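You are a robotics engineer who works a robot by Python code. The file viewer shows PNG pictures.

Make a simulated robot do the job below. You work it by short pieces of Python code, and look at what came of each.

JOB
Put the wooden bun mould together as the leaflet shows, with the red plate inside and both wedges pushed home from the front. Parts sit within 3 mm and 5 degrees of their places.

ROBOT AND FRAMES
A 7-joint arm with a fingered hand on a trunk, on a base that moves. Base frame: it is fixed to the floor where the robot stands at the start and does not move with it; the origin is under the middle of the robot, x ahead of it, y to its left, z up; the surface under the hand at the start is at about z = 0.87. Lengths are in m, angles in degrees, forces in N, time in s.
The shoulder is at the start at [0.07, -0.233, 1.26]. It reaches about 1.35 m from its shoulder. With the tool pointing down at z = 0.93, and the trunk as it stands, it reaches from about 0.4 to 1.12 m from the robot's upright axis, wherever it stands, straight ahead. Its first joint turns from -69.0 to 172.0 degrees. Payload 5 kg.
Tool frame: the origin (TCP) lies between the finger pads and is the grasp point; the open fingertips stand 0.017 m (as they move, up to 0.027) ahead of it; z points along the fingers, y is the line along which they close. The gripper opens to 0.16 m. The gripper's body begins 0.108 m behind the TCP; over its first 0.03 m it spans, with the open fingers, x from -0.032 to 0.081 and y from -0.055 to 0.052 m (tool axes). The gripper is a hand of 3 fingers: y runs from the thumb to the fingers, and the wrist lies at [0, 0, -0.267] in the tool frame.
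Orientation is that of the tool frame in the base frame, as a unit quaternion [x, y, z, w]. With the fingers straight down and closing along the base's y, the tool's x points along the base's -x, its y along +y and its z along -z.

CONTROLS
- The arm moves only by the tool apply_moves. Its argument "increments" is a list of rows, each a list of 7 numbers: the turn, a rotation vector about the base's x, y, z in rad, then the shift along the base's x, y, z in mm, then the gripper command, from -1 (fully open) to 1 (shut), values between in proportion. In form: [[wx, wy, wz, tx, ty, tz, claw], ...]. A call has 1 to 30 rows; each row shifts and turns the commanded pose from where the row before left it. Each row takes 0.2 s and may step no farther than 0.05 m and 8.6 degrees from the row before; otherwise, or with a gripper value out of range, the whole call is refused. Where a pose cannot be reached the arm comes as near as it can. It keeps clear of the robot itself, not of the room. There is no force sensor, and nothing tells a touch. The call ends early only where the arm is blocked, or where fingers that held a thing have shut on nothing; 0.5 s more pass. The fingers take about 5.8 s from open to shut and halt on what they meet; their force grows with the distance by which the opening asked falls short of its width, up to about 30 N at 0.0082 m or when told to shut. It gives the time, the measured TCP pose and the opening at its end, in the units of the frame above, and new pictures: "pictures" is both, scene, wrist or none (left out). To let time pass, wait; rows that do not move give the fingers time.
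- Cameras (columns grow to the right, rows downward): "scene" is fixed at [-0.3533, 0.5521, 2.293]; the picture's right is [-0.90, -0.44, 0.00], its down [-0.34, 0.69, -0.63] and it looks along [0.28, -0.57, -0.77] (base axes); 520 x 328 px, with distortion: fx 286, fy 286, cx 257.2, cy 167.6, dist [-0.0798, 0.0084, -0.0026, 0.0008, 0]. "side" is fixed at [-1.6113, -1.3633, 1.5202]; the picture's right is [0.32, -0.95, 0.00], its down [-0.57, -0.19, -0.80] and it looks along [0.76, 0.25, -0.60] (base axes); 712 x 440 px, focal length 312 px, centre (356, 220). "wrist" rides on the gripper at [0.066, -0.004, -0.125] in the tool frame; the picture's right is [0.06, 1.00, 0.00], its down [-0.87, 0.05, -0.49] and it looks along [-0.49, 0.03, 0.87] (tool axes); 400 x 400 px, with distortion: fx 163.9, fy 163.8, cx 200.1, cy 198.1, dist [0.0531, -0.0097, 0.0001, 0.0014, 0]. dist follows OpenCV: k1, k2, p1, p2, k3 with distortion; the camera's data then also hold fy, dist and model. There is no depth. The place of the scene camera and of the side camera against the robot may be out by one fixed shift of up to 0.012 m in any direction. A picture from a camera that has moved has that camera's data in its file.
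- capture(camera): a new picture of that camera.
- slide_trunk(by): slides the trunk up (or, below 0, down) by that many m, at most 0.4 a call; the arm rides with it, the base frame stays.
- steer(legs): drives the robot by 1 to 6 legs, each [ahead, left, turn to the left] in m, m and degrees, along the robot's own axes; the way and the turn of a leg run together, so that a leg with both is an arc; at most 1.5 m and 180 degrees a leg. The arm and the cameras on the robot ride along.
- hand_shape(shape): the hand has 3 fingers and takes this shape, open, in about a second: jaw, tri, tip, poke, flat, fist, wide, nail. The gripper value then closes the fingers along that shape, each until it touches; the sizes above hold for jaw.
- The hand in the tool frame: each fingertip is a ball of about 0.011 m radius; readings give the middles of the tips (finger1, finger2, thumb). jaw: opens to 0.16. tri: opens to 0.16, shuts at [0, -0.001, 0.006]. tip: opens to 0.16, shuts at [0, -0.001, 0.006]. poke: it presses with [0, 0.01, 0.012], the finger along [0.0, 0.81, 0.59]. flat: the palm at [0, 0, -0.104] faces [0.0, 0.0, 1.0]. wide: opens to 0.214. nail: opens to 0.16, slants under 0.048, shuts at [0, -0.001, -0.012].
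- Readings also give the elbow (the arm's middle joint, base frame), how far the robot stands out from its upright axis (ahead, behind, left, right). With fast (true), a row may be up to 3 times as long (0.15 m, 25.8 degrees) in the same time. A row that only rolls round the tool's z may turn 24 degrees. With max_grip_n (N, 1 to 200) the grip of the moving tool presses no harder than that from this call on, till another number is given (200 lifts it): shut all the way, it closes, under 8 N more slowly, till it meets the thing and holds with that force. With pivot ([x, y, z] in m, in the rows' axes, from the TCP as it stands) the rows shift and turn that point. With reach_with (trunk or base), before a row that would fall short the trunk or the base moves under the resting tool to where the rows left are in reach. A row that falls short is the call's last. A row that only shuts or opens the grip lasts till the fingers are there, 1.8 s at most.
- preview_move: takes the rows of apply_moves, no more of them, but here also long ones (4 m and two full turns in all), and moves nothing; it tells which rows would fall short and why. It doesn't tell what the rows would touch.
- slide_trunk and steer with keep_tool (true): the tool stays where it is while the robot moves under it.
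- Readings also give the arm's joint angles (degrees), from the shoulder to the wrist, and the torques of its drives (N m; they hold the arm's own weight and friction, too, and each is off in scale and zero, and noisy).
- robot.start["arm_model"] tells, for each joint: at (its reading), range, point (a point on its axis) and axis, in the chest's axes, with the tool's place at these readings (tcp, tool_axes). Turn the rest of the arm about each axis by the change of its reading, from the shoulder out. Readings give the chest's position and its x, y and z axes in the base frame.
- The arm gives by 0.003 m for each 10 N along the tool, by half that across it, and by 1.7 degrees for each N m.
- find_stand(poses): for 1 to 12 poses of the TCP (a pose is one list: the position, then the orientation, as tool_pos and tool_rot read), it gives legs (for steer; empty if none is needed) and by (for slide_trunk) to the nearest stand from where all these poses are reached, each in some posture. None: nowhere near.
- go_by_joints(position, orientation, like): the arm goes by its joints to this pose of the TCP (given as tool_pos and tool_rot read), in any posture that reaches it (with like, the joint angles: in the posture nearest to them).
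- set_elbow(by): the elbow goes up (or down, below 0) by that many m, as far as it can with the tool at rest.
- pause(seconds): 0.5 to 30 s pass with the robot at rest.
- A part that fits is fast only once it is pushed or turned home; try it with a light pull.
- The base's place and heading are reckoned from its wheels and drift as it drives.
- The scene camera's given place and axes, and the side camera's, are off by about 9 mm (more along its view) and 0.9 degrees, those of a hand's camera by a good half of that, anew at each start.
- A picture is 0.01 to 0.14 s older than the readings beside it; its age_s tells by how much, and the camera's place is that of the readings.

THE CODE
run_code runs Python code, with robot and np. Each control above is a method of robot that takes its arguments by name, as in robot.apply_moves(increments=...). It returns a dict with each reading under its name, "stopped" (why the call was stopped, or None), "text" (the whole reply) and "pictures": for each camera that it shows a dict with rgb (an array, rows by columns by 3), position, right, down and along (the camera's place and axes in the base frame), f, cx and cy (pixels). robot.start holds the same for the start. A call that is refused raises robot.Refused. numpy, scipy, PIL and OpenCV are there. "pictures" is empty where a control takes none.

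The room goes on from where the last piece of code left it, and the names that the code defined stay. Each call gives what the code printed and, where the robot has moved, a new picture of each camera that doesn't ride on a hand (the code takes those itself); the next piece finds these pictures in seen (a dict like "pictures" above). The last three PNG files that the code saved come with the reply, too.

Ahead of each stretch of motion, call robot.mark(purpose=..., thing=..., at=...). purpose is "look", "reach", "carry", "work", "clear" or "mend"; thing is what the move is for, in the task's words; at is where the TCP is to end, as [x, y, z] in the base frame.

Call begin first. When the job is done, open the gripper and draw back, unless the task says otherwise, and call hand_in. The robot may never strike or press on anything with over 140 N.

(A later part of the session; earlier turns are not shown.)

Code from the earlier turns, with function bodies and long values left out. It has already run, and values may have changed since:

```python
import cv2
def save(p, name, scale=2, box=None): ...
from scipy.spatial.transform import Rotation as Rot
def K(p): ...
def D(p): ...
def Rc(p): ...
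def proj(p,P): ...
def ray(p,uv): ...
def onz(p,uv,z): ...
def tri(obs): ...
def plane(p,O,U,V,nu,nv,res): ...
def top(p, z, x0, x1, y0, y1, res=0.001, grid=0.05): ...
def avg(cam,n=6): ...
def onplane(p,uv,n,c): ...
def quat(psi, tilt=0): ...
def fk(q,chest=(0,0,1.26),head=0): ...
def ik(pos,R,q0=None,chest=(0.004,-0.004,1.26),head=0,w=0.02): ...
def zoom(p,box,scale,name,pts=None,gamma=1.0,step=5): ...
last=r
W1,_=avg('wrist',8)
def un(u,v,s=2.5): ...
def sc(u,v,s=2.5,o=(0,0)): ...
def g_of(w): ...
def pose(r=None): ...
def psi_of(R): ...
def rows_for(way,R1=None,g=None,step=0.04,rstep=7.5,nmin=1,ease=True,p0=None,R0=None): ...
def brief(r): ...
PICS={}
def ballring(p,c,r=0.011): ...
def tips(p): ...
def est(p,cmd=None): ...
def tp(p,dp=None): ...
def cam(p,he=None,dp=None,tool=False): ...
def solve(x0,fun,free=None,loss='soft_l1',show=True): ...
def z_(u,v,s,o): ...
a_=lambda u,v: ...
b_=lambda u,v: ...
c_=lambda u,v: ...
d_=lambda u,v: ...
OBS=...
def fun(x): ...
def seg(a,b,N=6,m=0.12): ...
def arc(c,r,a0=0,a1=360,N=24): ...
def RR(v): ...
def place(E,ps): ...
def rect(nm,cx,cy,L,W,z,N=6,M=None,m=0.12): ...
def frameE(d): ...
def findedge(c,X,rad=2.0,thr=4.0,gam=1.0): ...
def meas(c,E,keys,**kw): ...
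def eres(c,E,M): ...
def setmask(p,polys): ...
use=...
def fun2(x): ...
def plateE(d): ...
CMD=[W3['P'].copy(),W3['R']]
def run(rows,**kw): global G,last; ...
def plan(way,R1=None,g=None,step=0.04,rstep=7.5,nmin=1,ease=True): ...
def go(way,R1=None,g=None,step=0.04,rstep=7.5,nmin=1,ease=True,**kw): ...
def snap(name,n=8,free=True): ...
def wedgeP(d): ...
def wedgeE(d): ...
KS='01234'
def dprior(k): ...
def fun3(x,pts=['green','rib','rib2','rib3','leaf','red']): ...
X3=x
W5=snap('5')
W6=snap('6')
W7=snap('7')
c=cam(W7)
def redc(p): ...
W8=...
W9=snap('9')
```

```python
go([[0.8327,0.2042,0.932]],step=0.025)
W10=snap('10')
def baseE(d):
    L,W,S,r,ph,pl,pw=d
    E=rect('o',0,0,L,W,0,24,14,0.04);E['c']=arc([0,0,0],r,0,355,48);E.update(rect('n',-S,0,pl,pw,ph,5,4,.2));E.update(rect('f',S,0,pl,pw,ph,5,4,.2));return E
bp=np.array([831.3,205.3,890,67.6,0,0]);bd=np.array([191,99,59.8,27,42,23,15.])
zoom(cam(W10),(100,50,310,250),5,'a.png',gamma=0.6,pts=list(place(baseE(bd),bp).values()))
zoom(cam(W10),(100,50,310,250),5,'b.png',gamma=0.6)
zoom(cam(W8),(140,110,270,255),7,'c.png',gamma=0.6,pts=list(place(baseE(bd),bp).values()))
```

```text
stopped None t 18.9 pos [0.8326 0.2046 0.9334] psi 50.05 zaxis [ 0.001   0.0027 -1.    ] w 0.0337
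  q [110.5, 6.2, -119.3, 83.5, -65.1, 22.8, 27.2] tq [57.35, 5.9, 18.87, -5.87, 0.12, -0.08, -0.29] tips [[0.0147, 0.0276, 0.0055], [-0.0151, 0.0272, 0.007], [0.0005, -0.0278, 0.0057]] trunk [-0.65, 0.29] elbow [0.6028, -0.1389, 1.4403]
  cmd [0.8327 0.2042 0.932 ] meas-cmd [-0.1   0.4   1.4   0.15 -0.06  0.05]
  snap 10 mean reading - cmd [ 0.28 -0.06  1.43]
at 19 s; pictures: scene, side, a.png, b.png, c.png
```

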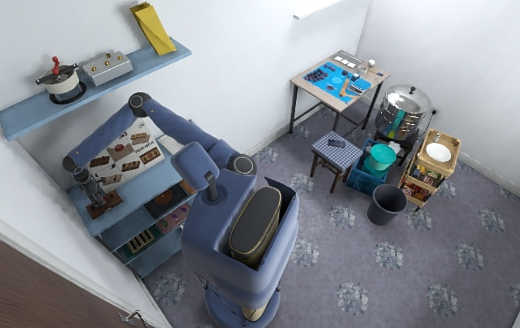

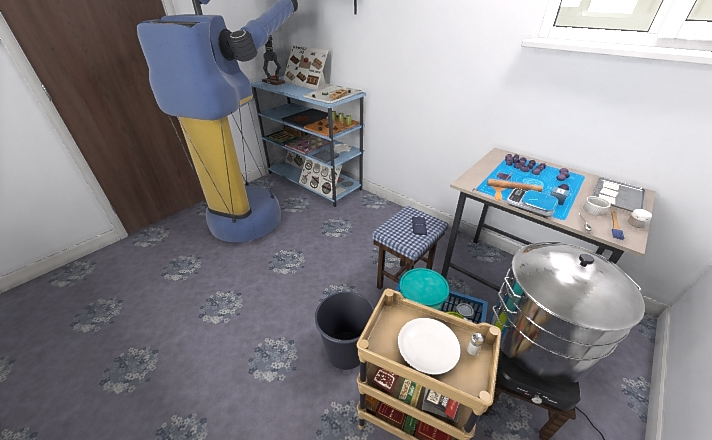

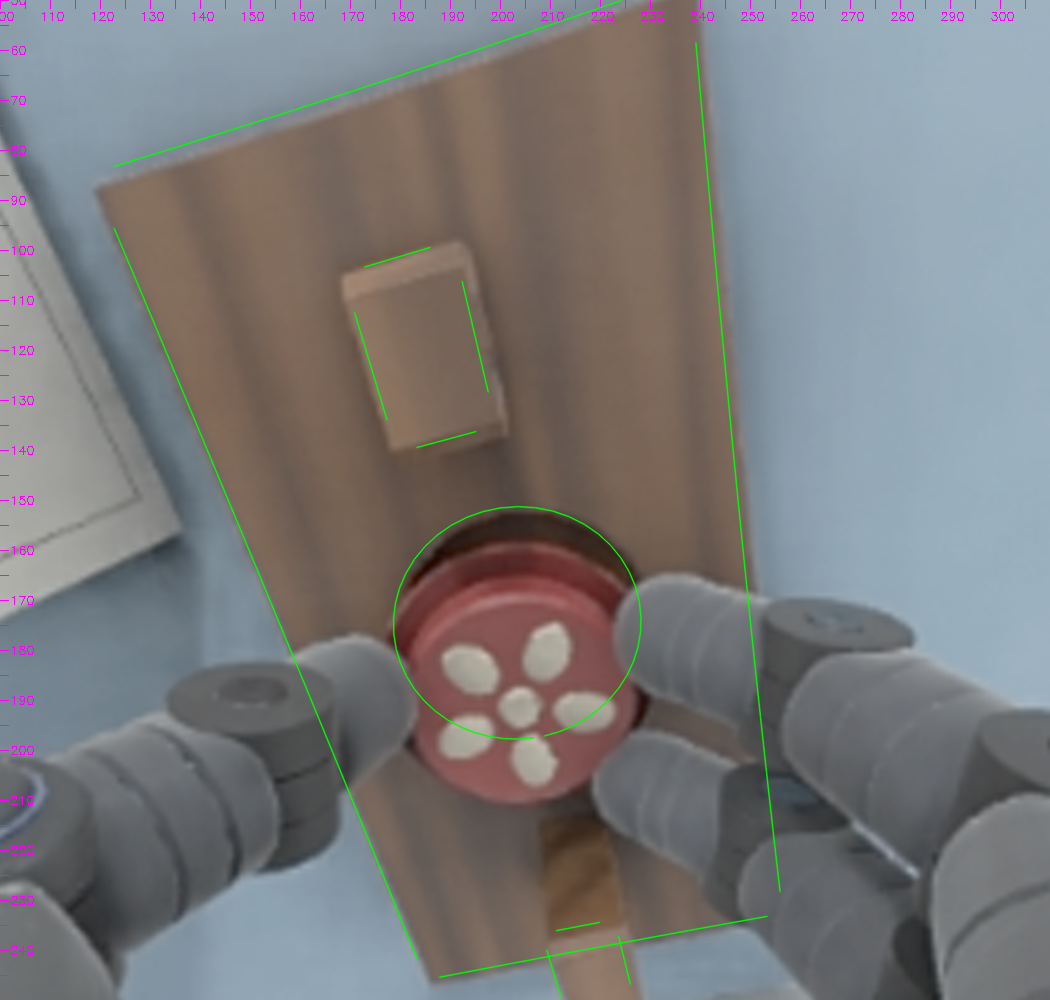

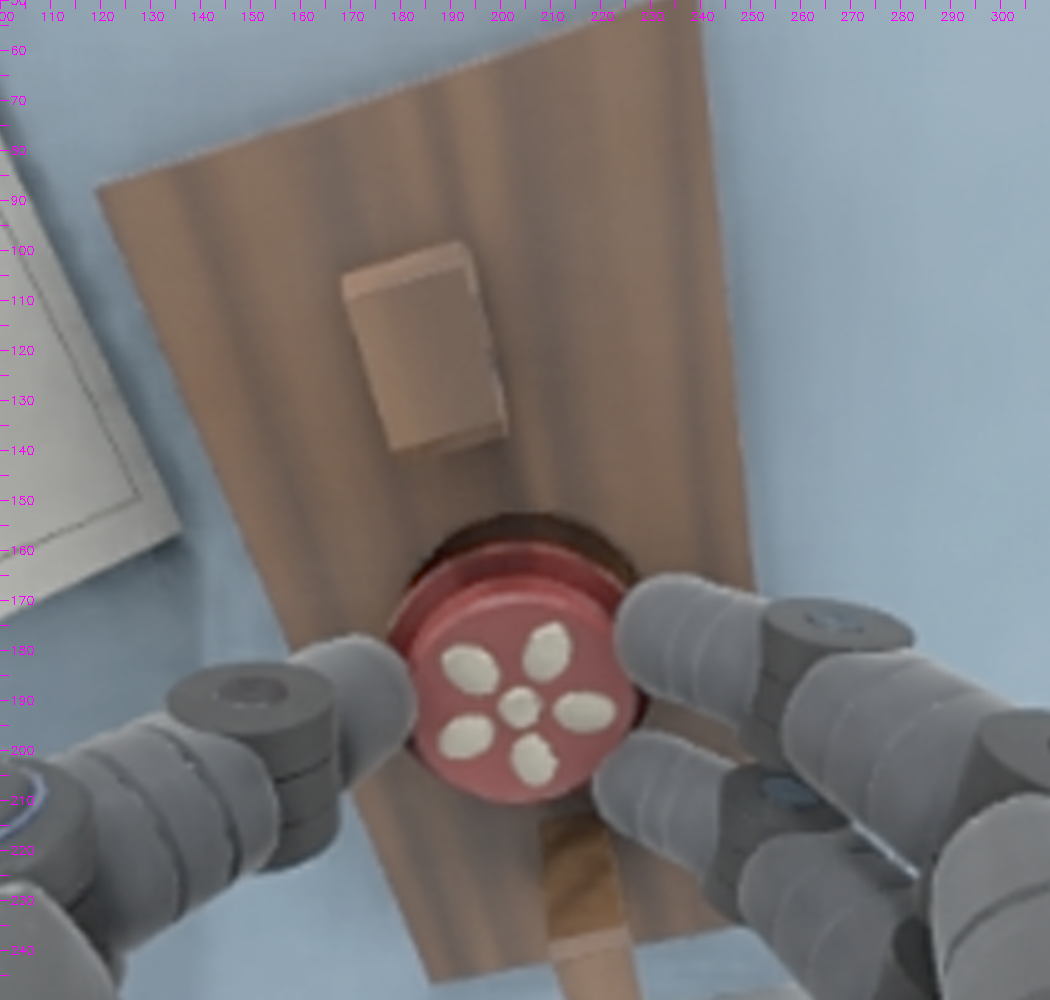

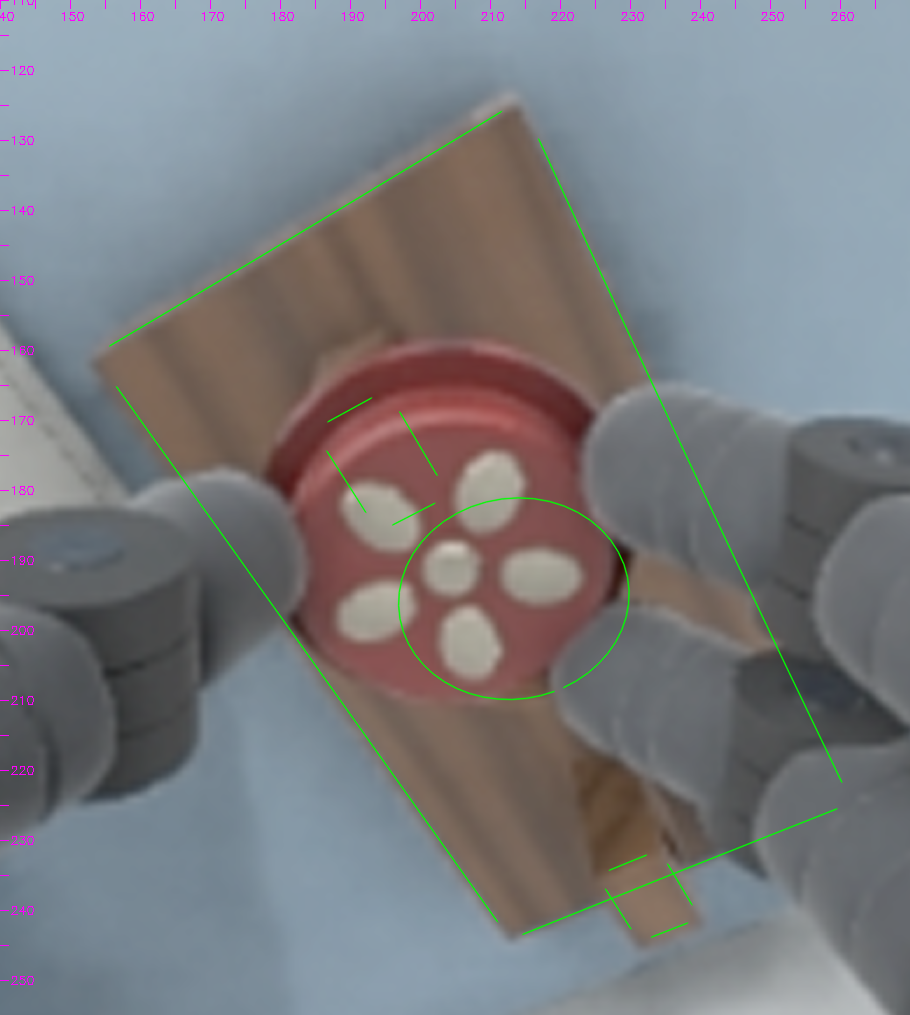

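```python
OFF=np.array([0.3,0.2,1.5])/1000
CMD[0]=CMD[0]+OFF
for k in ['4','5','6','7','8','9','10']:
    p=PICS[k];est(p,(p['cmd'][0]+OFF,p['cmd'][1]))
W8=PICS['8']
hand=[[(130,180),(160,175),(175,172),(181,163),(192,157),(203,156),(215,157),(225,163),(240,162),(290,168),(330,260),(247,260),(244,232),(222,217),(205,213),(188,210),(178,202),(170,212),(168,225),(130,230)]]
for k in ['8','9','10']: setmask(PICS[k],hand)
useB={'8':['o+y','o-y'],'9':['o+y','o-y','o-x','c'],'10':['o+y','o-y','o-x','c']}
BOBS={'8':{'bl':(213.3,244.3),'br':(153.3,161.3)},'9':{'bl':(188.3,220.3),'br':(140.4,92.3),'fr':(226.3,63.7)},'10':{'bl':(186.2,246.8),'br':(118.8,87.4)}}
OBS['leafL']={'9':(149.5,145.3),'10':(136.3,156.3),'1':un(323,458)}
KS=['0','1','2','3','4']
x=dict(X3,bp=bp[:4],bd=bd[:4],leafL=np.array([875,147,875.]),**{'d'+k:np.zeros(6) for k in useB});x.pop('red')
def bcorn(d): return {'bl':np.array([d[0]/2,-d[1]/2,0]),'br':np.array([-d[0]/2,-d[1]/2,0]),'fr':np.array([-d[0]/2,d[1]/2,0]),'fl':np.array([d[0]/2,d[1]/2,0])}
def fun4(x):
    r=[fun3(x,['green','rib','rib2','rib3','leaf'])]
    E=place(baseE(np.r_[x['bd'],42,23,15]),x['bp']);Bc=place(bcorn(x['bd']),x['bp'])
    for k in useB:
        c=cam(PICS[k],x['he'],x['d'+k]);r.append(x['d'+k]/dprior(k));r.append(eres(c,E,MB[k])/0.4)
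        for j,uv in BOBS[k].items(): r.append((proj(c,Bc[j])[0]-uv)/0.3)
        if k in OBS['leafL']: r.append((proj(c,x['leafL']/1000)[0]-OBS['leafL'][k])/0.4)
    r.append((proj(cam(W1,x['he'],x['d1']),x['leafL']/1000)[0]-OBS['leafL']['1'])/1)
    r.append([(x['bd'][2]-x['fd'][3])*10])
    return np.concatenate(r)
for it in range(2):
    E=place(baseE(np.r_[x['bd'],42,23,15]),x['bp']);MB={k:meas(cam(PICS[k],x['he'],x['d'+k]),E,useB[k],rad=[3.5,1.2][it],thr=3) for k in useB}
    x=solve(x,fun4,show=['he','bp','bd','d8','d9','d10','leafL','leaf','fp','fd','wB'] if it else False)
X4=x;HE=x['he'].copy()
for k in KS+list(useB): PICS[k]['dp']=x['d'+k].copy()
# plate in hand
def blobs(p,box,thr):
    x0,y0,x1,y1=box;a=p['rgb'][y0:y1,x0:x1].astype(float)
    g=cv2.resize(a[...,1],None,fx=8,fy=8,interpolation=cv2.INTER_CUBIC)
    nn,lab,st,ce=cv2.connectedComponentsWithStats((g>thr).astype(np.uint8))
    return [(((ce[i]+.5)/8-.5+[x0,y0]).round(2),st[i,4]/64) for i in range(1,nn) if 25<st[i,4]/64<130]
print(blobs(W10,(184,171,225,210),85))
for nm,zz in(('5',0.8868),):
    c=cam(PICS[nm]);B=blobs(PICS[nm],(185,171,227,211),125);Pp=np.array([onz(c,b[0],zz) for b in B]);print(Pp.mean(0),np.linalg.norm(Pp-Pp.mean(0),axis=1)*1000)
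c=cam(W10);P,R=tp(W10)
for dz in (0.005,0.007,0.009):
    Pp=np.array([onz(c,b[0],P[2]-dz) for b in blobs(W10,(184,171,225,210),85)]);print(dz,Pp.mean(0),R.inv().apply(Pp.mean(0)-P)*1000,np.linalg.norm(Pp-Pp.mean(0),axis=1)*1000,np.degrees(np.arctan2(*(Pp-Pp.mean(0))[:,[1,0]].T))%72)
print(P,CMD[0])
```

```text
rms 0.55 682
  he [ 1.38 -3.17 -0.21 -0.36 -0.1   0.15] +- [0.81 0.66 1.37 0.15 0.16 0.19]
  fp [ 610.71 -474.83  899.83   -7.36   -1.85    6.36] +- [1.01 0.86 1.74 0.22 0.23 0.34]
  fd [171.55  57.03  21.94  59.75  25.19  17.14  21.91] +- [0.65 0.36 0.25 0.24 0.18 0.2  0.11]
  leaf [ 726.63 -242.84  871.  ] +- [1.25 0.83 2.39]
  wB [ 737.22 -514.37  873.95   12.95] +- [1.12 1.23 2.31 0.54]
  bp [831.24 206.26 892.39  68.08] +- [0.99 1.24 3.03 0.23]
  bd [189.32  99.66  59.75  27.46] +- [2.59 1.34 0.26 0.43]
  leafL [882.98 146.65 871.06] +- [2.8  1.01 6.24]
  d8 [-0.25  0.77  0.12  0.    0.01  0.07] +- [0.62 0.85 0.66 0.1  0.1  0.11]
  d9 [-0.23  0.06 -0.03 -0.    0.03 -0.12] +- [0.52 0.57 0.62 0.1  0.1  0.12]
  d10 [ 0.37 -0.66 -0.12  0.01 -0.    0.03] +- [0.53 0.59 0.7  0.1  0.1  0.09]
[(array([209.42, 180.29]), np.float64(79.65625)), (array([194.23, 183.68]), np.float64(79.953125)), (array([203.95, 191.3 ]), np.float64(49.0)), (array([216.76, 192.1 ]), np.float64(69.75)), (array([193.32, 197.26]), np.float64(70.34375)), (array([206.65, 201.91]), np.float64(66.171875))]
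[ 0.79721959 -0.42457267  0.8868    ] [11.6322744  11.5136113   0.15208815 11.52801643 11.38489952 11.59472261]
0.005 [0.83129376 0.20367938 0.92832729] [1.25316864 1.65382399 4.99800682] [11.50396316 11.39307183  0.08988939 11.40001792 11.43457052 11.36007749] [66.562166   66.61520061 49.07997926 67.08548129 67.61880535 66.39755914]
0.007 [0.83185335 0.2045517  0.92632729] [0.2300162  1.78350468 7.00061067] [11.68116017 11.56856077  0.09127396 11.57561385 11.61069867 11.53505821] [66.562166   66.61520061 49.07997926 67.08548129 67.61880535 66.39755914]
0.009 [0.83241295 0.20542401 0.92432729] [-0.79313623  1.91318537  9.00321452] [11.85835718 11.7440497   0.09265854 11.75120978 11.78682682 11.71003893] [66.562166   66.61520061 49.07997926 67.08548129 67.61880535 66.39755914]
[0.83336088 0.20356695 0.93332729] [0.833  0.2044 0.9335]
at 19 s; pictures: none, as the robot has not moved
```

```python
robot.mark(purpose='carry',thing='red plate',at=[0.8326,0.2062,0.907])
go([[0.8326,0.2062,0.914]],quat(51.2),step=0.012)
W11=snap('11');setmask(W11,hand)
def fitview(p,Ew,keys,rads=(3,1.2),thr=3,prior=np.array([.8,.8,.8,.1,.1,.1]),gam=1.0):
    x={'d':p.get('dp',np.zeros(6))}
    for rad in rads:
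        M=meas(cam(p,dp=x['d']),Ew,keys,rad=rad,thr=thr,gam=gam)
        x=solve(x,lambda x:np.r_[x['d']/prior,eres(cam(p,dp=x['d']),Ew,M)/0.4],show=rad==rads[-1])
    p['dp']=x['d'];return M
useB['11']=['o+y','o-y','o-x'];BOBS['11']={}
x=dict(X4,d11=np.zeros(6))
for it in range(2):
    E=place(baseE(np.r_[x['bd'],42,23,15]),x['bp']);MB={k:meas(cam(PICS[k],x['he'],x['d'+k]),E,useB[k],rad=3 if(it==0 and k=='11') else 1.2,thr=3) for k in useB}
    x=solve(x,fun4,show=['he','bp','bd','d8','d9','d10','d11'] if it else False)
X5=x;HE=x['he'].copy()
for k in KS+list(useB): PICS[k]['dp']=x['d'+k].copy()
c=cam(W11);P,R=tp(W11)
Pp=np.array([onz(c,b[0],P[2]-0.0064) for b in blobs(W11,(184,171,225,210),85)]);print(len(Pp),Pp.mean(0),P)
E=place(baseE(np.r_[x['bd'],42,23,15]),x['bp'])
zoom(c,(100,50,310,260),5,'a.png',gamma=0.6,pts=list(E.values()))
zoom(c,(165,145,245,225),12,'b.png',gamma=0.5)
```

```text
stopped None t 19.8 pos [0.8329 0.2081 0.9139] psi 50.93 zaxis [-0.0026  0.0054 -1.    ] w 0.0337
  q [109.1, 5.9, -119.7, 83.2, -64.4, 21.9, 26.4] tq [58.21, 6.03, 19.18, -4.58, 0.08, -0.03, -0.37] tips [[0.0147, 0.0276, 0.0055], [-0.0151, 0.0272, 0.007], [0.0005, -0.0278, 0.0057]] trunk [-0.65, 0.29] elbow [0.607, -0.1403, 1.4278]
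  cmd [0.8326 0.2062 0.914 ] meas-cmd [ 0.3   1.9  -0.1   0.31  0.15 -0.27]
  snap 11 mean reading - cmd [ 0.51  0.76 -0.37]
rms 0.55 728
  he [ 1.49 -3.16 -0.17 -0.37 -0.14  0.17] +- [0.79 0.66 1.38 0.14 0.15 0.19]
  bp [831.1  206.32 893.7   68.03] +- [0.82 1.09 2.49 0.21]
  bd [188.36  99.1   59.75  27.37] +- [2.12 1.09 0.26 0.37]
  d8 [-0.12  1.07  0.16  0.01  0.01  0.06] +- [0.57 0.89 0.66 0.1  0.1  0.1 ]
  d9 [-0.22  0.3   0.01  0.    0.02 -0.13] +- [0.44 0.51 0.61 0.1  0.1  0.11]
  d10 [ 0.41 -0.36  0.23  0.01 -0.    0.02] +- [0.43 0.5  0.56 0.1  0.1  0.08]
  d11 [-0.15 -0.62 -0.52 -0.01  0.01  0.02] +- [0.44 0.51 0.71 0.1  0.1  0.08]
6 [0.83111281 0.20686746 0.90683536] [0.83278356 0.206088   0.91323536]
at 20 s; pictures: scene, side, a.png, b.png
```

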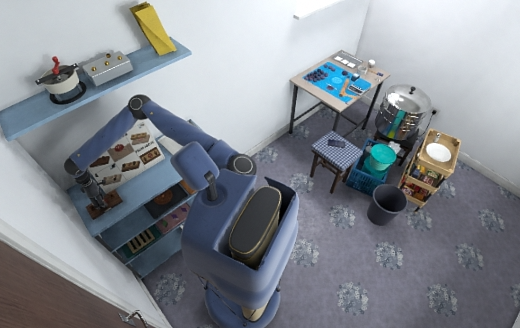

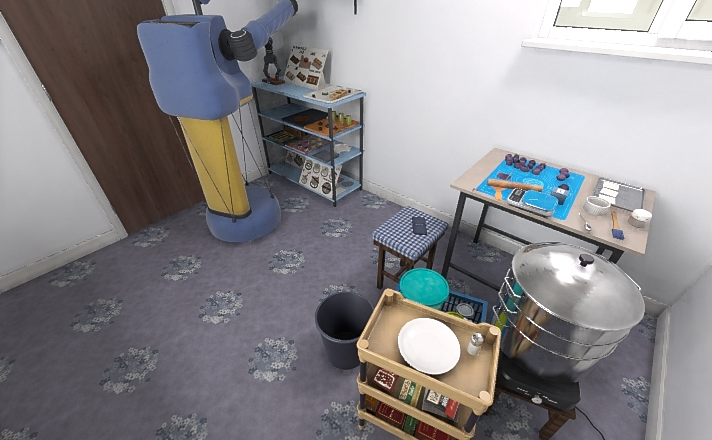

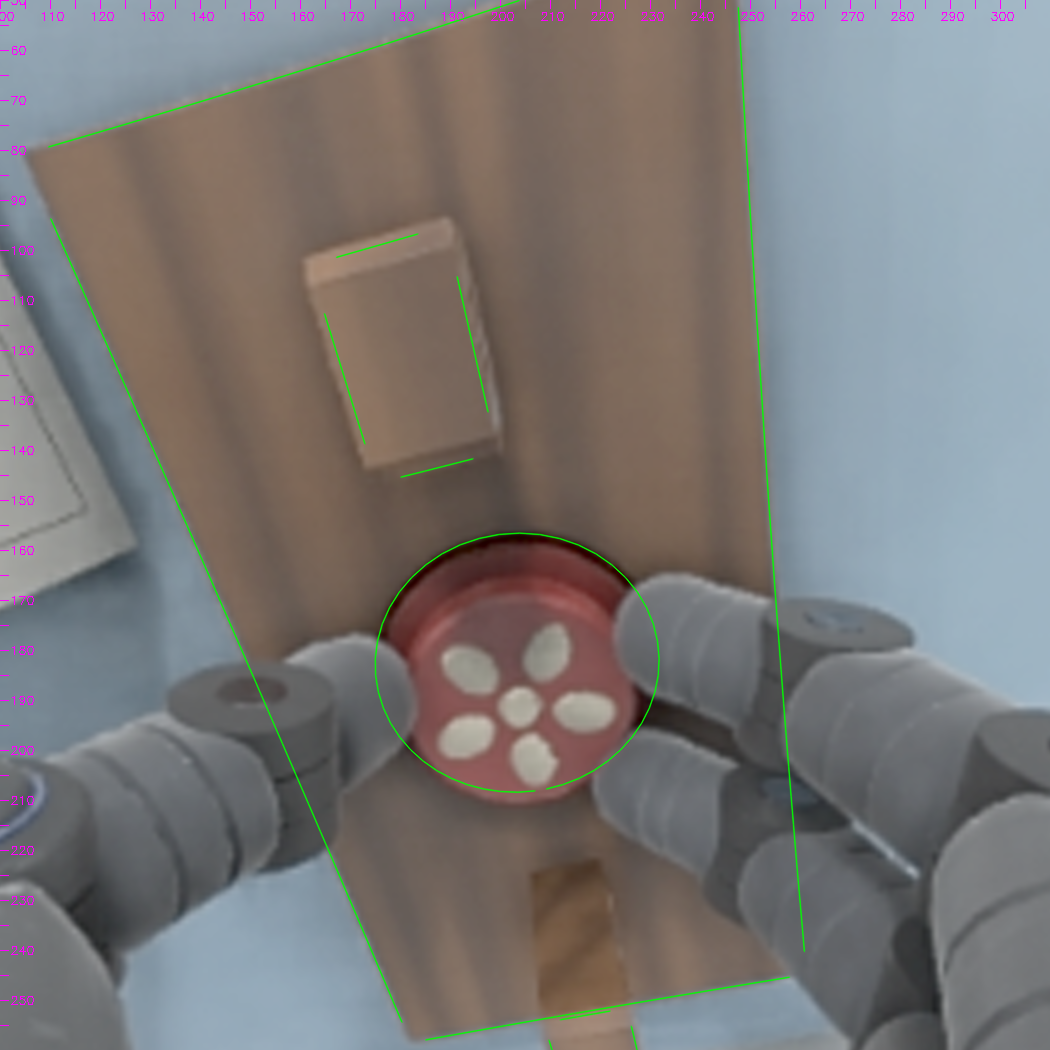

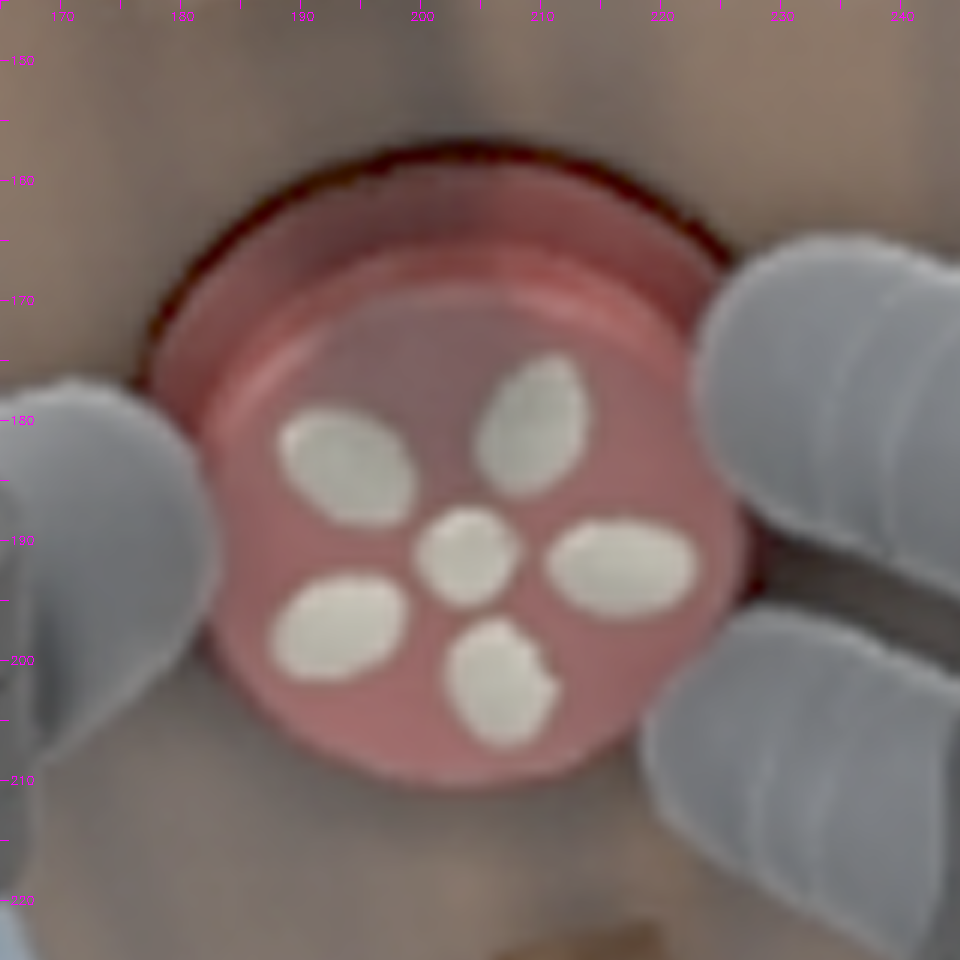

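```python
go([[0.8325,0.2060,0.9085]],step=0.003)
W12=snap('12',free=False);setmask(W12,hand)
fitview(W12,E,['o+y','o-y','o-x'],prior=np.array([1.5,1.5,1.5,.15,.15,.15]));print(tp(W12)[0])
zoom(W12,(165,145,245,225),12,'b.png',gamma=0.5);print(blobs(W12,(184,171,225,210),85))
```

```text
stopped None t 20.3 pos [0.8324 0.2061 0.9122] psi 50.93 zaxis [-0.0016  0.0081 -1.    ] w 0.0345
  q [108.9, 5.8, -119.7, 82.9, -64.3, 21.9, 26.2] tq [50.7, 3.87, 14.72, -4.31, 0.52, -0.48, -0.36] tips [[0.0147, 0.0276, 0.0055], [-0.0156, 0.0274, 0.0062], [0.0008, -0.0274, 0.0046]] trunk [-0.65, 0.29] elbow [0.6093, -0.1378, 1.427]
  cmd [0.8325 0.206  0.9085] meas-cmd [-0.1   0.1   3.7   0.46  0.09 -0.27]
  snap 12 mean reading - cmd [0.93 0.25 4.12]
rms 0.49 47
  d [-0.46 -0.04  0.25 -0.05  0.02  0.11] +- [0.14 0.11 0.23 0.14 0.15 0.08]
[0.83297546 0.20620883 0.91287676]
[(array([210.11, 180.44]), np.float64(61.125)), (array([194.01, 184.17]), np.float64(65.21875)), (array([204.02, 191.36]), np.float64(46.578125)), (array([216.87, 192.18]), np.float64(70.40625)), (array([193.41, 197.29]), np.float64(69.828125)), (array([206.64, 201.87]), np.float64(65.046875))]
at 20 s; pictures: scene, side, b.png
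```

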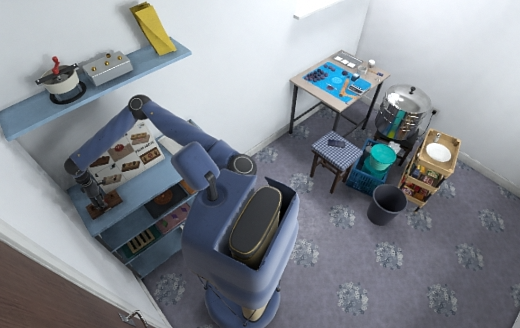

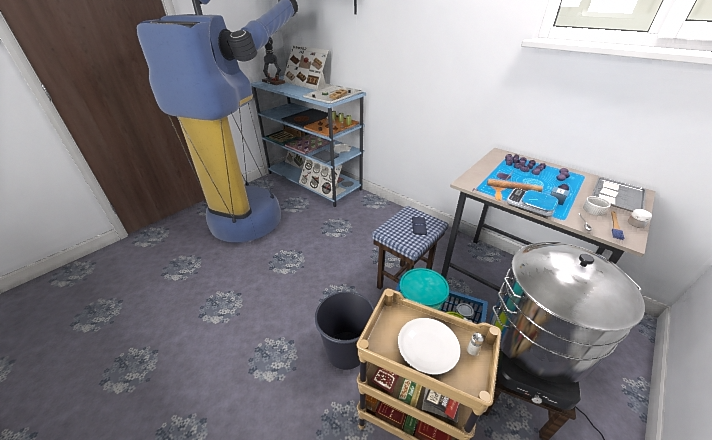

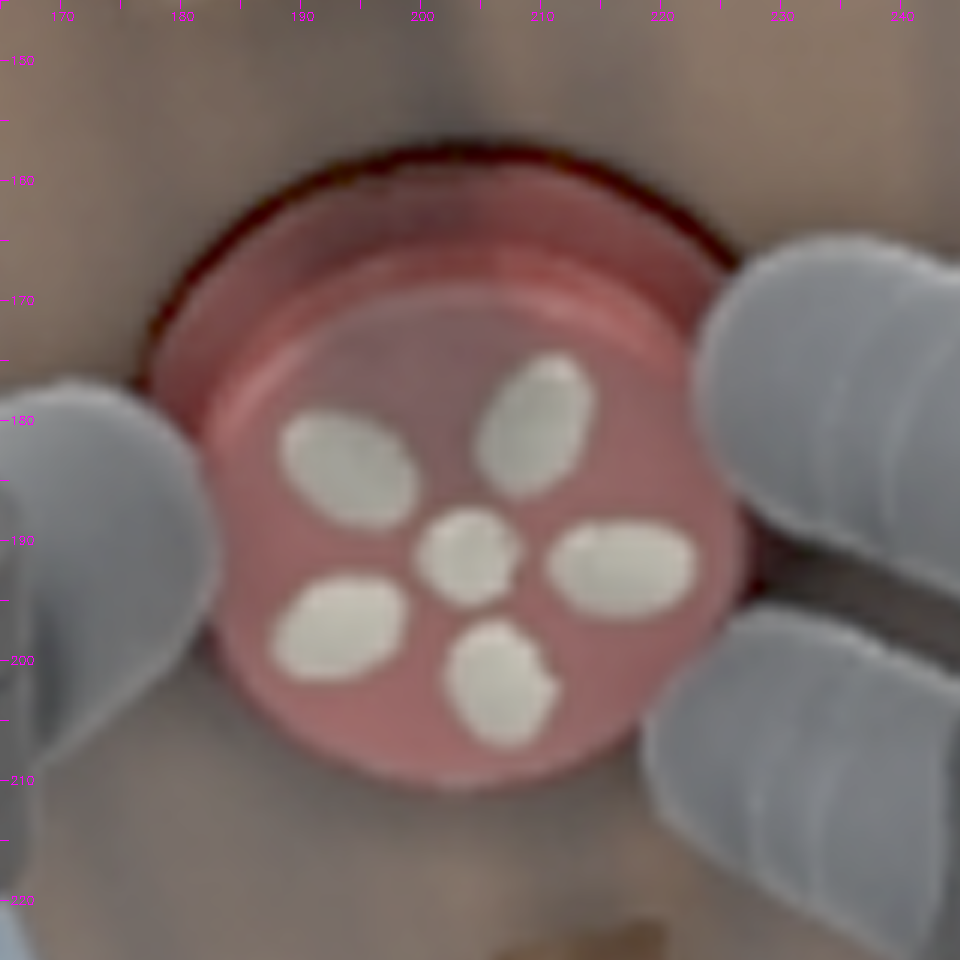

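```python
robot.mark(purpose='clear',thing='red plate',at=[0.825,0.195,0.975])
run([[0,0,0,0,0,4.0,g_of(0.034)],[0,0,0,0,0,0,g_of(0.046)]])
W13=snap('13',free=False);zoom(W13,(165,145,245,225),12,'b.png',gamma=0.5)
go([[0.8325,0.206,0.94],[0.822,0.19,0.975]],quat(45),g_of(0.075),step=0.02)
W14=snap('14');zoom(cam(W14),(120,70,290,250),6,'a.png',gamma=0.6,pts=list(E.values()))
zoom(W14,(165,135,255,225),12,'c.png',gamma=0.5)
```

```text
stopped None t 22.3 pos [0.8328 0.2063 0.9123] psi 50.93 zaxis [-0.0016  0.0081 -1.    ] w 0.0465
  q [108.9, 5.9, -119.6, 83.0, -64.3, 21.9, 26.2] tq [55.07, 5.0, 16.37, -4.44, -0.35, -0.13, -0.24] tips [[0.015, 0.0347, 0.0059], [-0.0149, 0.0342, 0.0065], [0.0002, -0.033, 0.0054]] trunk [-0.65, 0.29] elbow [0.61, -0.1391, 1.4248]
  cmd [0.8325 0.206  0.9125] meas-cmd [ 0.3   0.3  -0.2   0.46  0.09 -0.27]
  snap 13 mean reading - cmd [1.34 0.43 0.23]
stopped None t 23.8 pos [0.8222 0.1898 0.9731] psi 45.18 zaxis [-0.0023  0.0055 -1.    ] w 0.0741
  q [112.8, 8.4, -117.3, 86.1, -67.5, 24.0, 32.0] tq [55.84, 2.7, 17.61, -5.03, 0.02, 0.18, -0.63] tips [[0.0151, 0.0466, 0.0059], [-0.0147, 0.0477, 0.0068], [-0.0003, -0.0485, 0.0041]] trunk [-0.65, 0.29] elbow [0.5926, -0.1633, 1.4614]
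  cmd [0.822 0.19  0.975] meas-cmd [ 0.2  -0.2  -1.9   0.32  0.13  0.18]
  snap 14 mean reading - cmd [ 0.93 -0.56 -2.06]
at 24 s; pictures: scene, side, b.png, a.png, c.png
```

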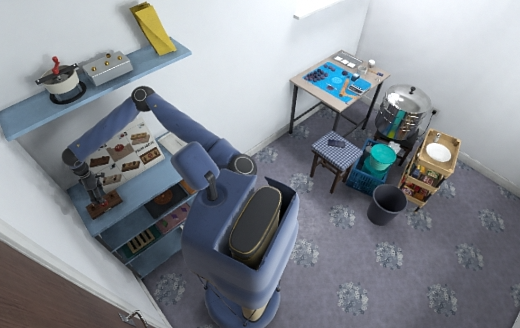

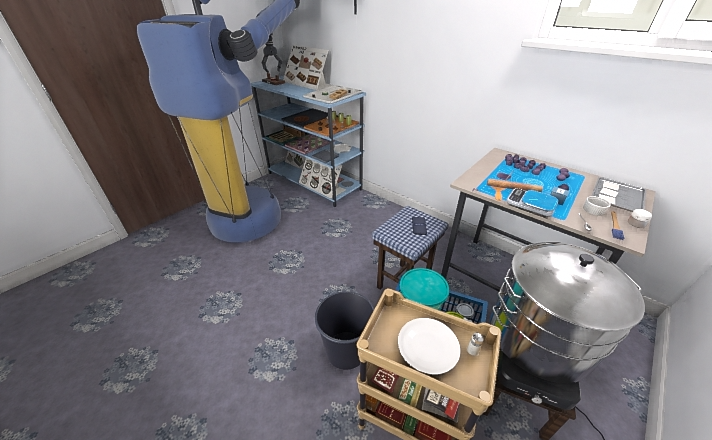

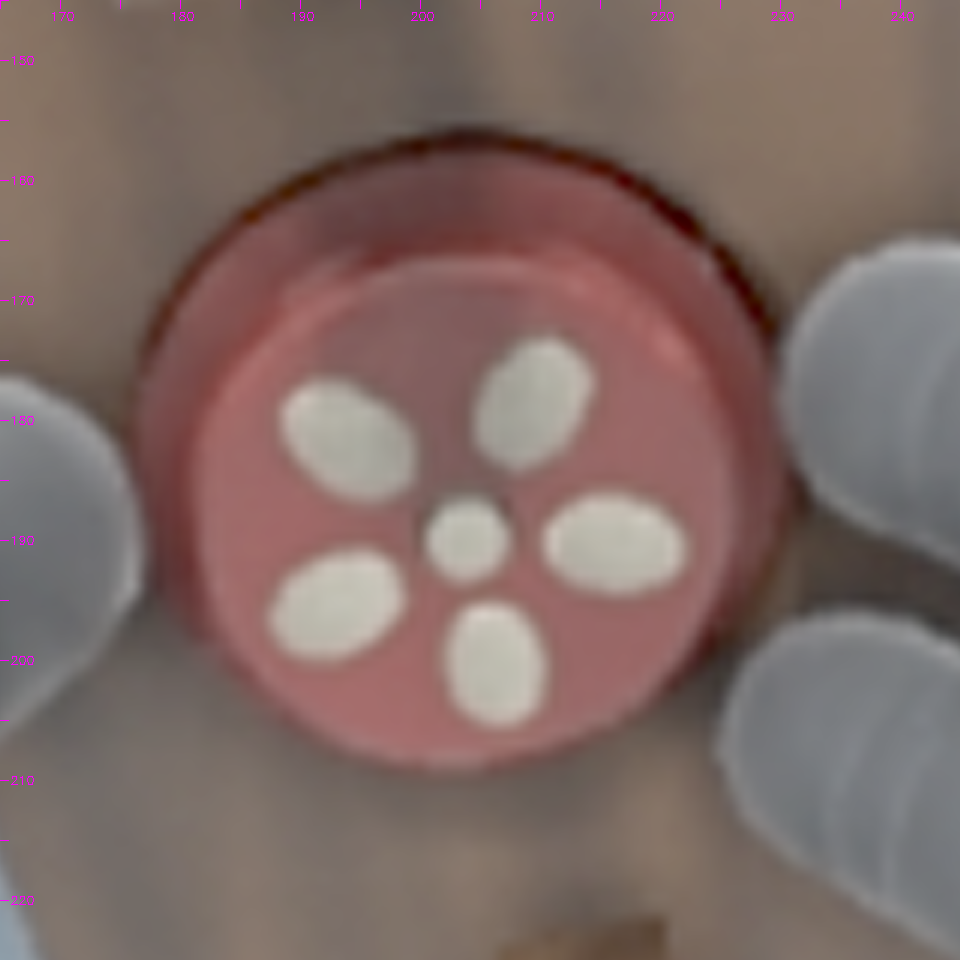

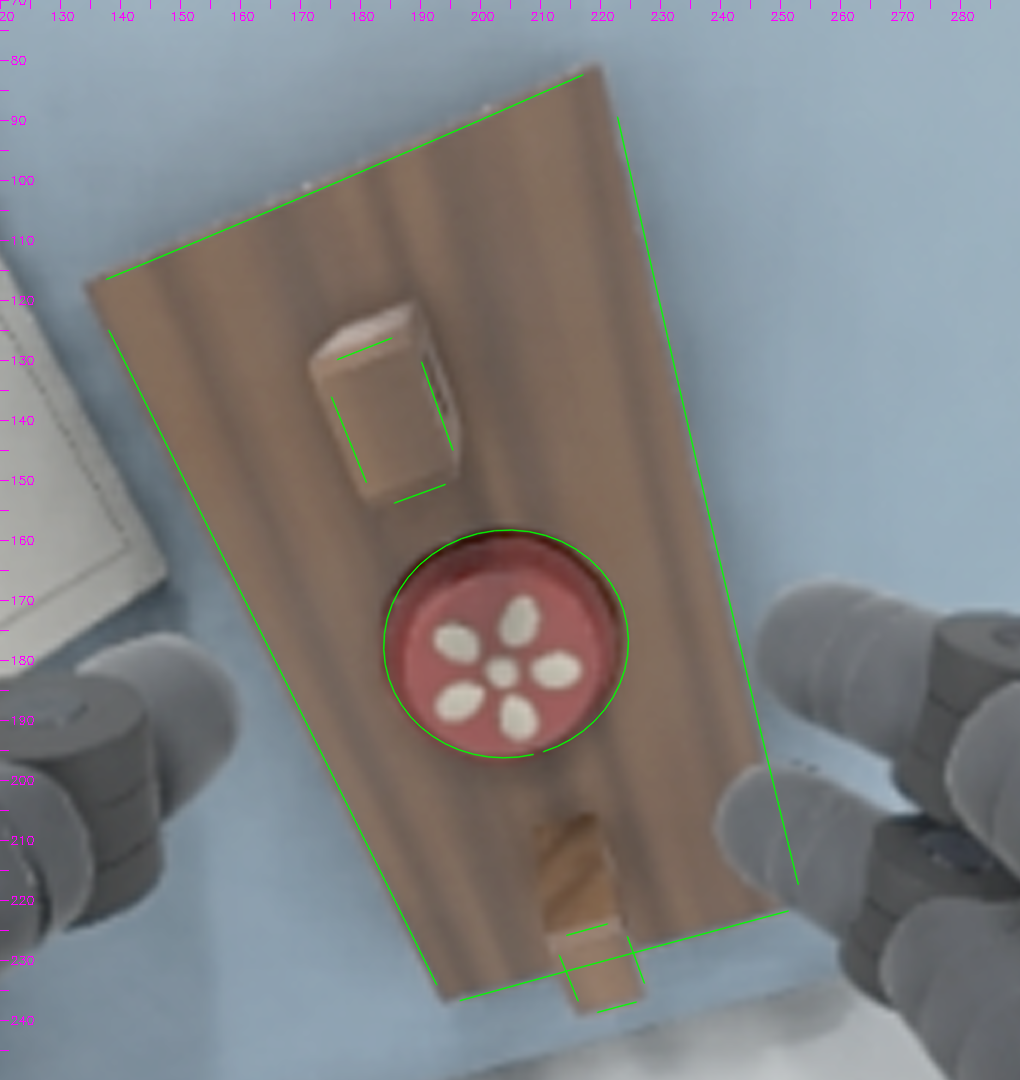

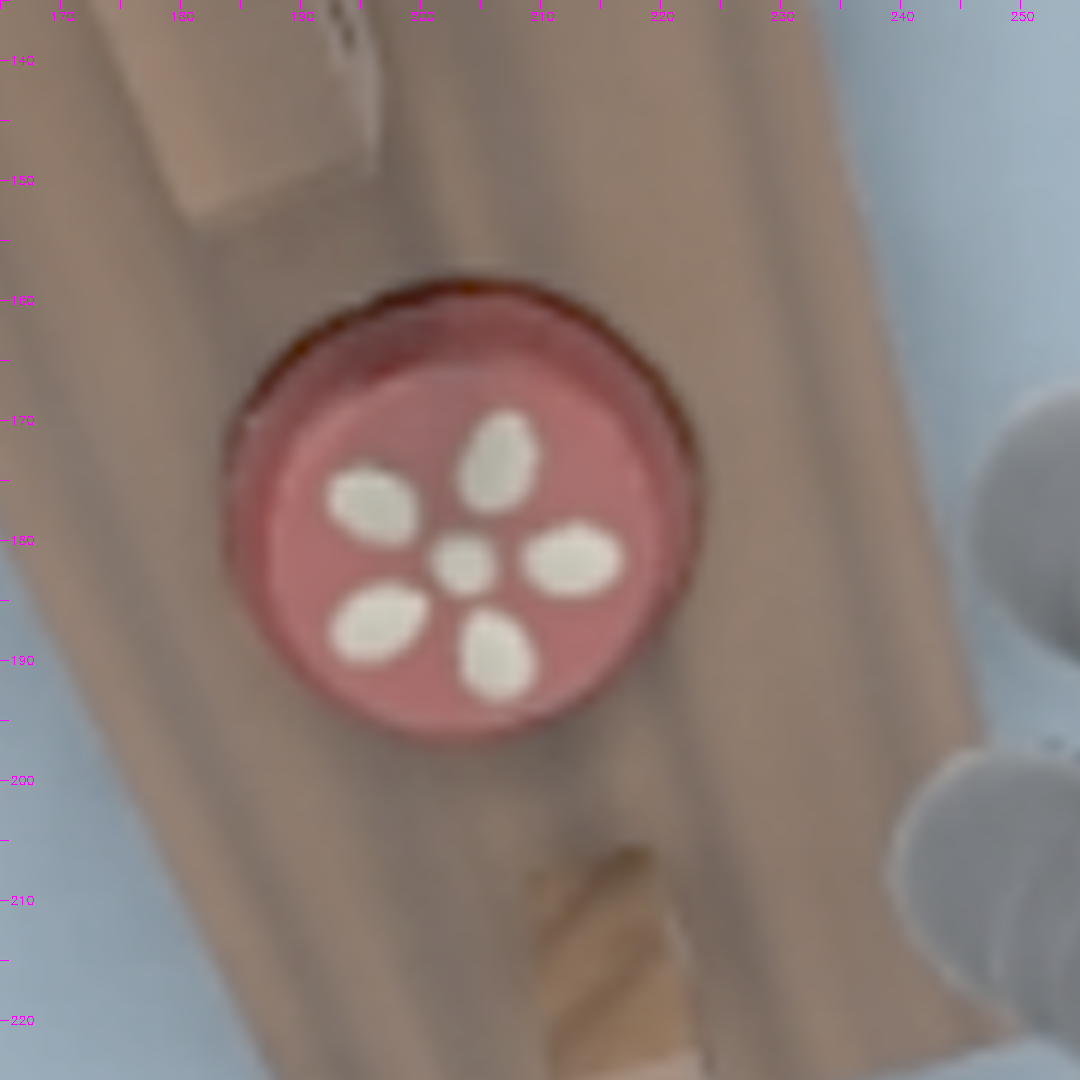

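```python
fp=X5['fp'];RF=RR(fp[3:])*Rot.from_euler('y',180,degrees=True);up=RR(fp[3:]).apply([0,0,1])
robot.mark(purpose='reach',thing='wooden frame of the bun mould',at=list(fp[:3]/1000-0.002*up))
go([[0.735,0.01,0.985],[0.645,-0.25,0.985],[0.615,-0.42,0.975],fp[:3]/1000+0.045*up],RF,g_of(0.071),step=0.042)
W15=snap('15');c=cam(W15);EF=place(frameE(X5['fd']),fp)
zoom(c,(70,20,330,290),4,'a.png',pts=list(EF.values()))
save(top(c,0.886,0.48,0.76,-0.6,-0.36,0.0003,0.02),'b.png',1)
```

```text
stopped None t 28.6 pos [ 0.6072 -0.482   0.9435] psi -7.36 zaxis [ 0.0508  0.1068 -0.993 ] w 0.0721
  q [128.7, 79.7, -128.6, 109.5, -82.1, 9.6, 35.7] tq [26.33, -25.68, 21.96, 0.73, 0.31, 0.09, -0.39] tips [[0.0151, 0.0466, 0.0059], [-0.0151, 0.0466, 0.0056], [-0.0004, -0.0478, 0.0053]] trunk [-0.65, 0.29] elbow [0.1861, -0.661, 1.3229]
  cmd [ 0.6086 -0.4795  0.9444] meas-cmd [-1.42 -2.49 -0.93  0.07 -0.24  0.02]
  snap 15 mean reading - cmd [-1.34 -2.77 -0.14]
at 29 s; pictures: scene, side, a.png, b.png
```

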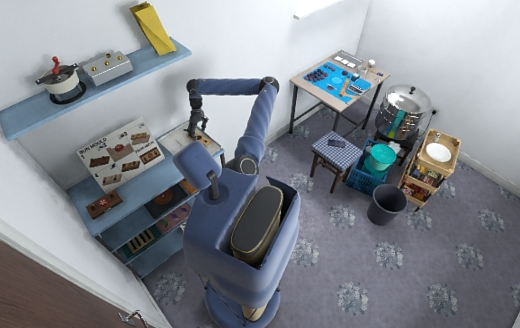

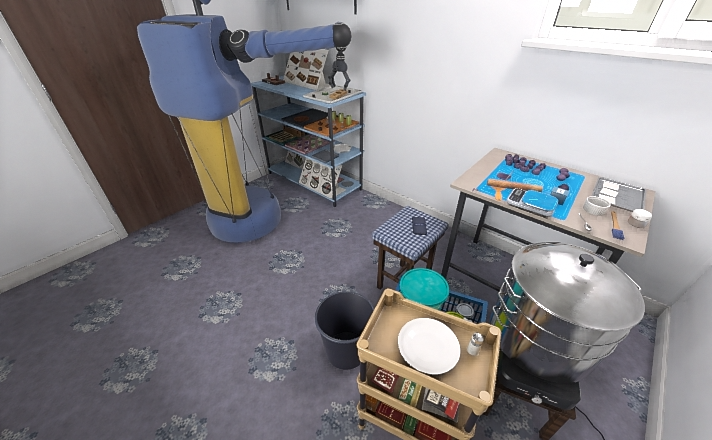

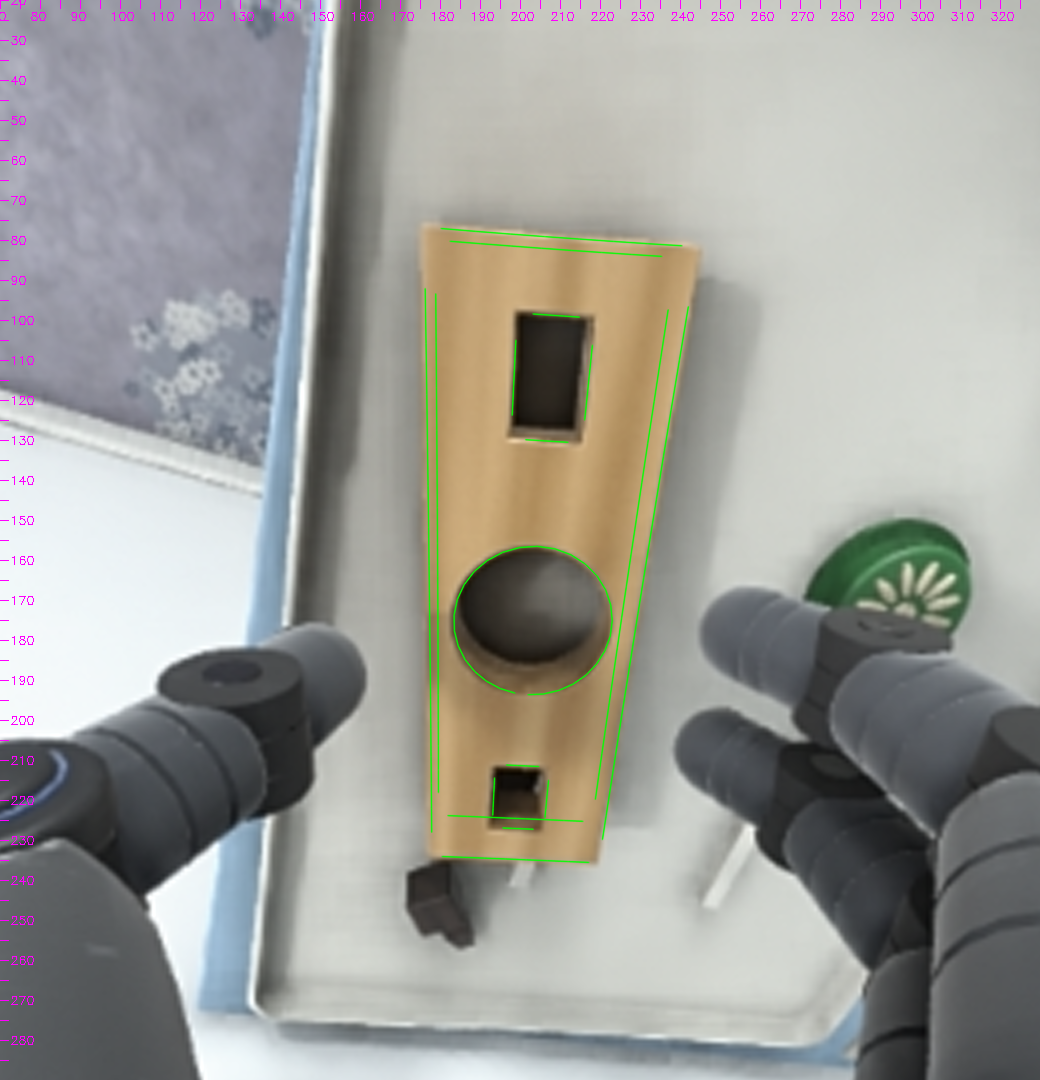

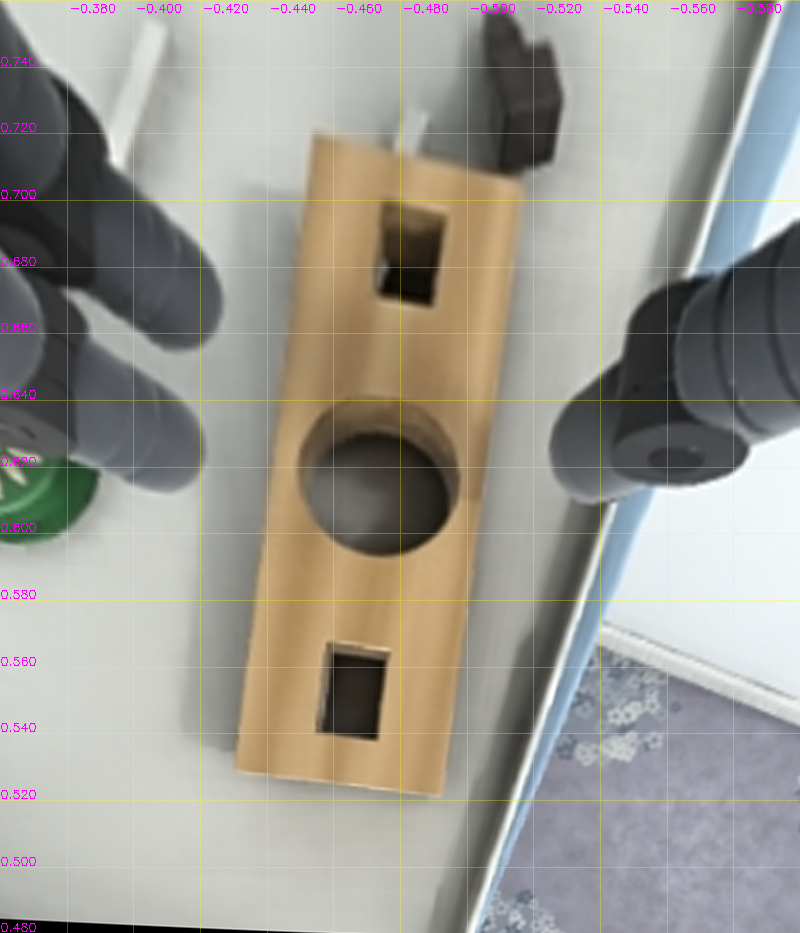

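```python
est(W15)  # readings only
KS=['0','1','2','3','4','15'];use['15']=[k for k in frameE(np.ones(7)) if k[0]!='b']
OBS['rib2']['15']=z_(710,907,4,(70,20));OBS['rib3']['15']=z_(519,886,4,(70,20))
useB['14']=['o+y','o-y','c'];BOBS['14']={'bl':z_(443,1003,6,(120,70))};setmask(W14,[[(235,196),(280,196),(280,240),(235,240)],[(186,186),(222,186),(222,200),(186,200)]]);est(W14)
x=dict(X5,d15=np.zeros(6),d14=np.zeros(6))
def fun5(x): return np.r_[fun4(x),(x['bp'][2]-895.0)/1.0]
for it in range(2):
    E=place(frameE(x['fd']),x['fp']);MF={k:meas(cam(PICS[k],x['he'],x['d'+k]),E,use[k],rad=1.8 if (k=='15' and it==0) else 1.2) for k in KS}
    E=place(baseE(np.r_[x['bd'],42,23,15]),x['bp']);MB={k:meas(cam(PICS[k],x['he'],x['d'+k]),E,useB[k],rad=1.5,thr=3) for k in useB}
    x=solve(x,fun5,show=['he','bp','bd','fp','fd','d15','d14','wB','wd'] if it else False)
X6=x;HE=x['he'].copy()
for k in KS+list(useB): PICS[k]['dp']=x['d'+k].copy()
fp=X6['fp'];RF=RR(fp[3:])*Rot.from_euler('y',180,degrees=True);up=RR(fp[3:]).apply([0,0,1])
P,R=tp(W15);err=P-CMD[0];print(err*1000,(R*CMD[1].inv()).as_rotvec(degrees=True))
```

```text
rms 0.57 937
  he [ 1.4  -3.04 -0.24 -0.31 -0.12  0.11] +- [0.74 0.65 1.21 0.13 0.13 0.17]
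  fp [ 610.56 -475.41  899.7    -7.46   -1.67    6.6 ] +- [0.85 0.78 1.48 0.18 0.17 0.24]
  fd [171.89  57.52  21.79  59.91  25.2   17.26  22.  ] +- [0.57 0.24 0.2  0.2  0.15 0.14 0.09]
  wd [17.55 16.58 18.43 10.09  8.23 16.3   8.85 28.08  6.85  5.15] +- [0.26 0.38 0.57 0.53 0.83 0.3  0.92 0.36 0.59 0.94]
  wB [ 737.37 -514.91  873.83   13.  ] +- [0.99 1.11 2.02 0.53]
  bp [830.99 205.72 894.74  68.1 ] +- [0.66 0.79 0.96 0.19]
  bd [187.38  98.58  59.91  27.24] +- [1.37 0.7  0.23 0.23]
  d15 [ 0.27  0.83 -1.07  0.01 -0.04  0.06] +- [0.57 0.73 0.72 0.1  0.1  0.09]
  d14 [-0.5   0.64  0.19  0.02 -0.01 -0.01] +- [0.4  0.52 0.49 0.1  0.1  0.08]
[-0.99835905 -1.91797655 -1.16334244] [ 0.07964709 -0.23456566  0.07301479]
at 29 s; pictures: none, as the robot has not moved
```

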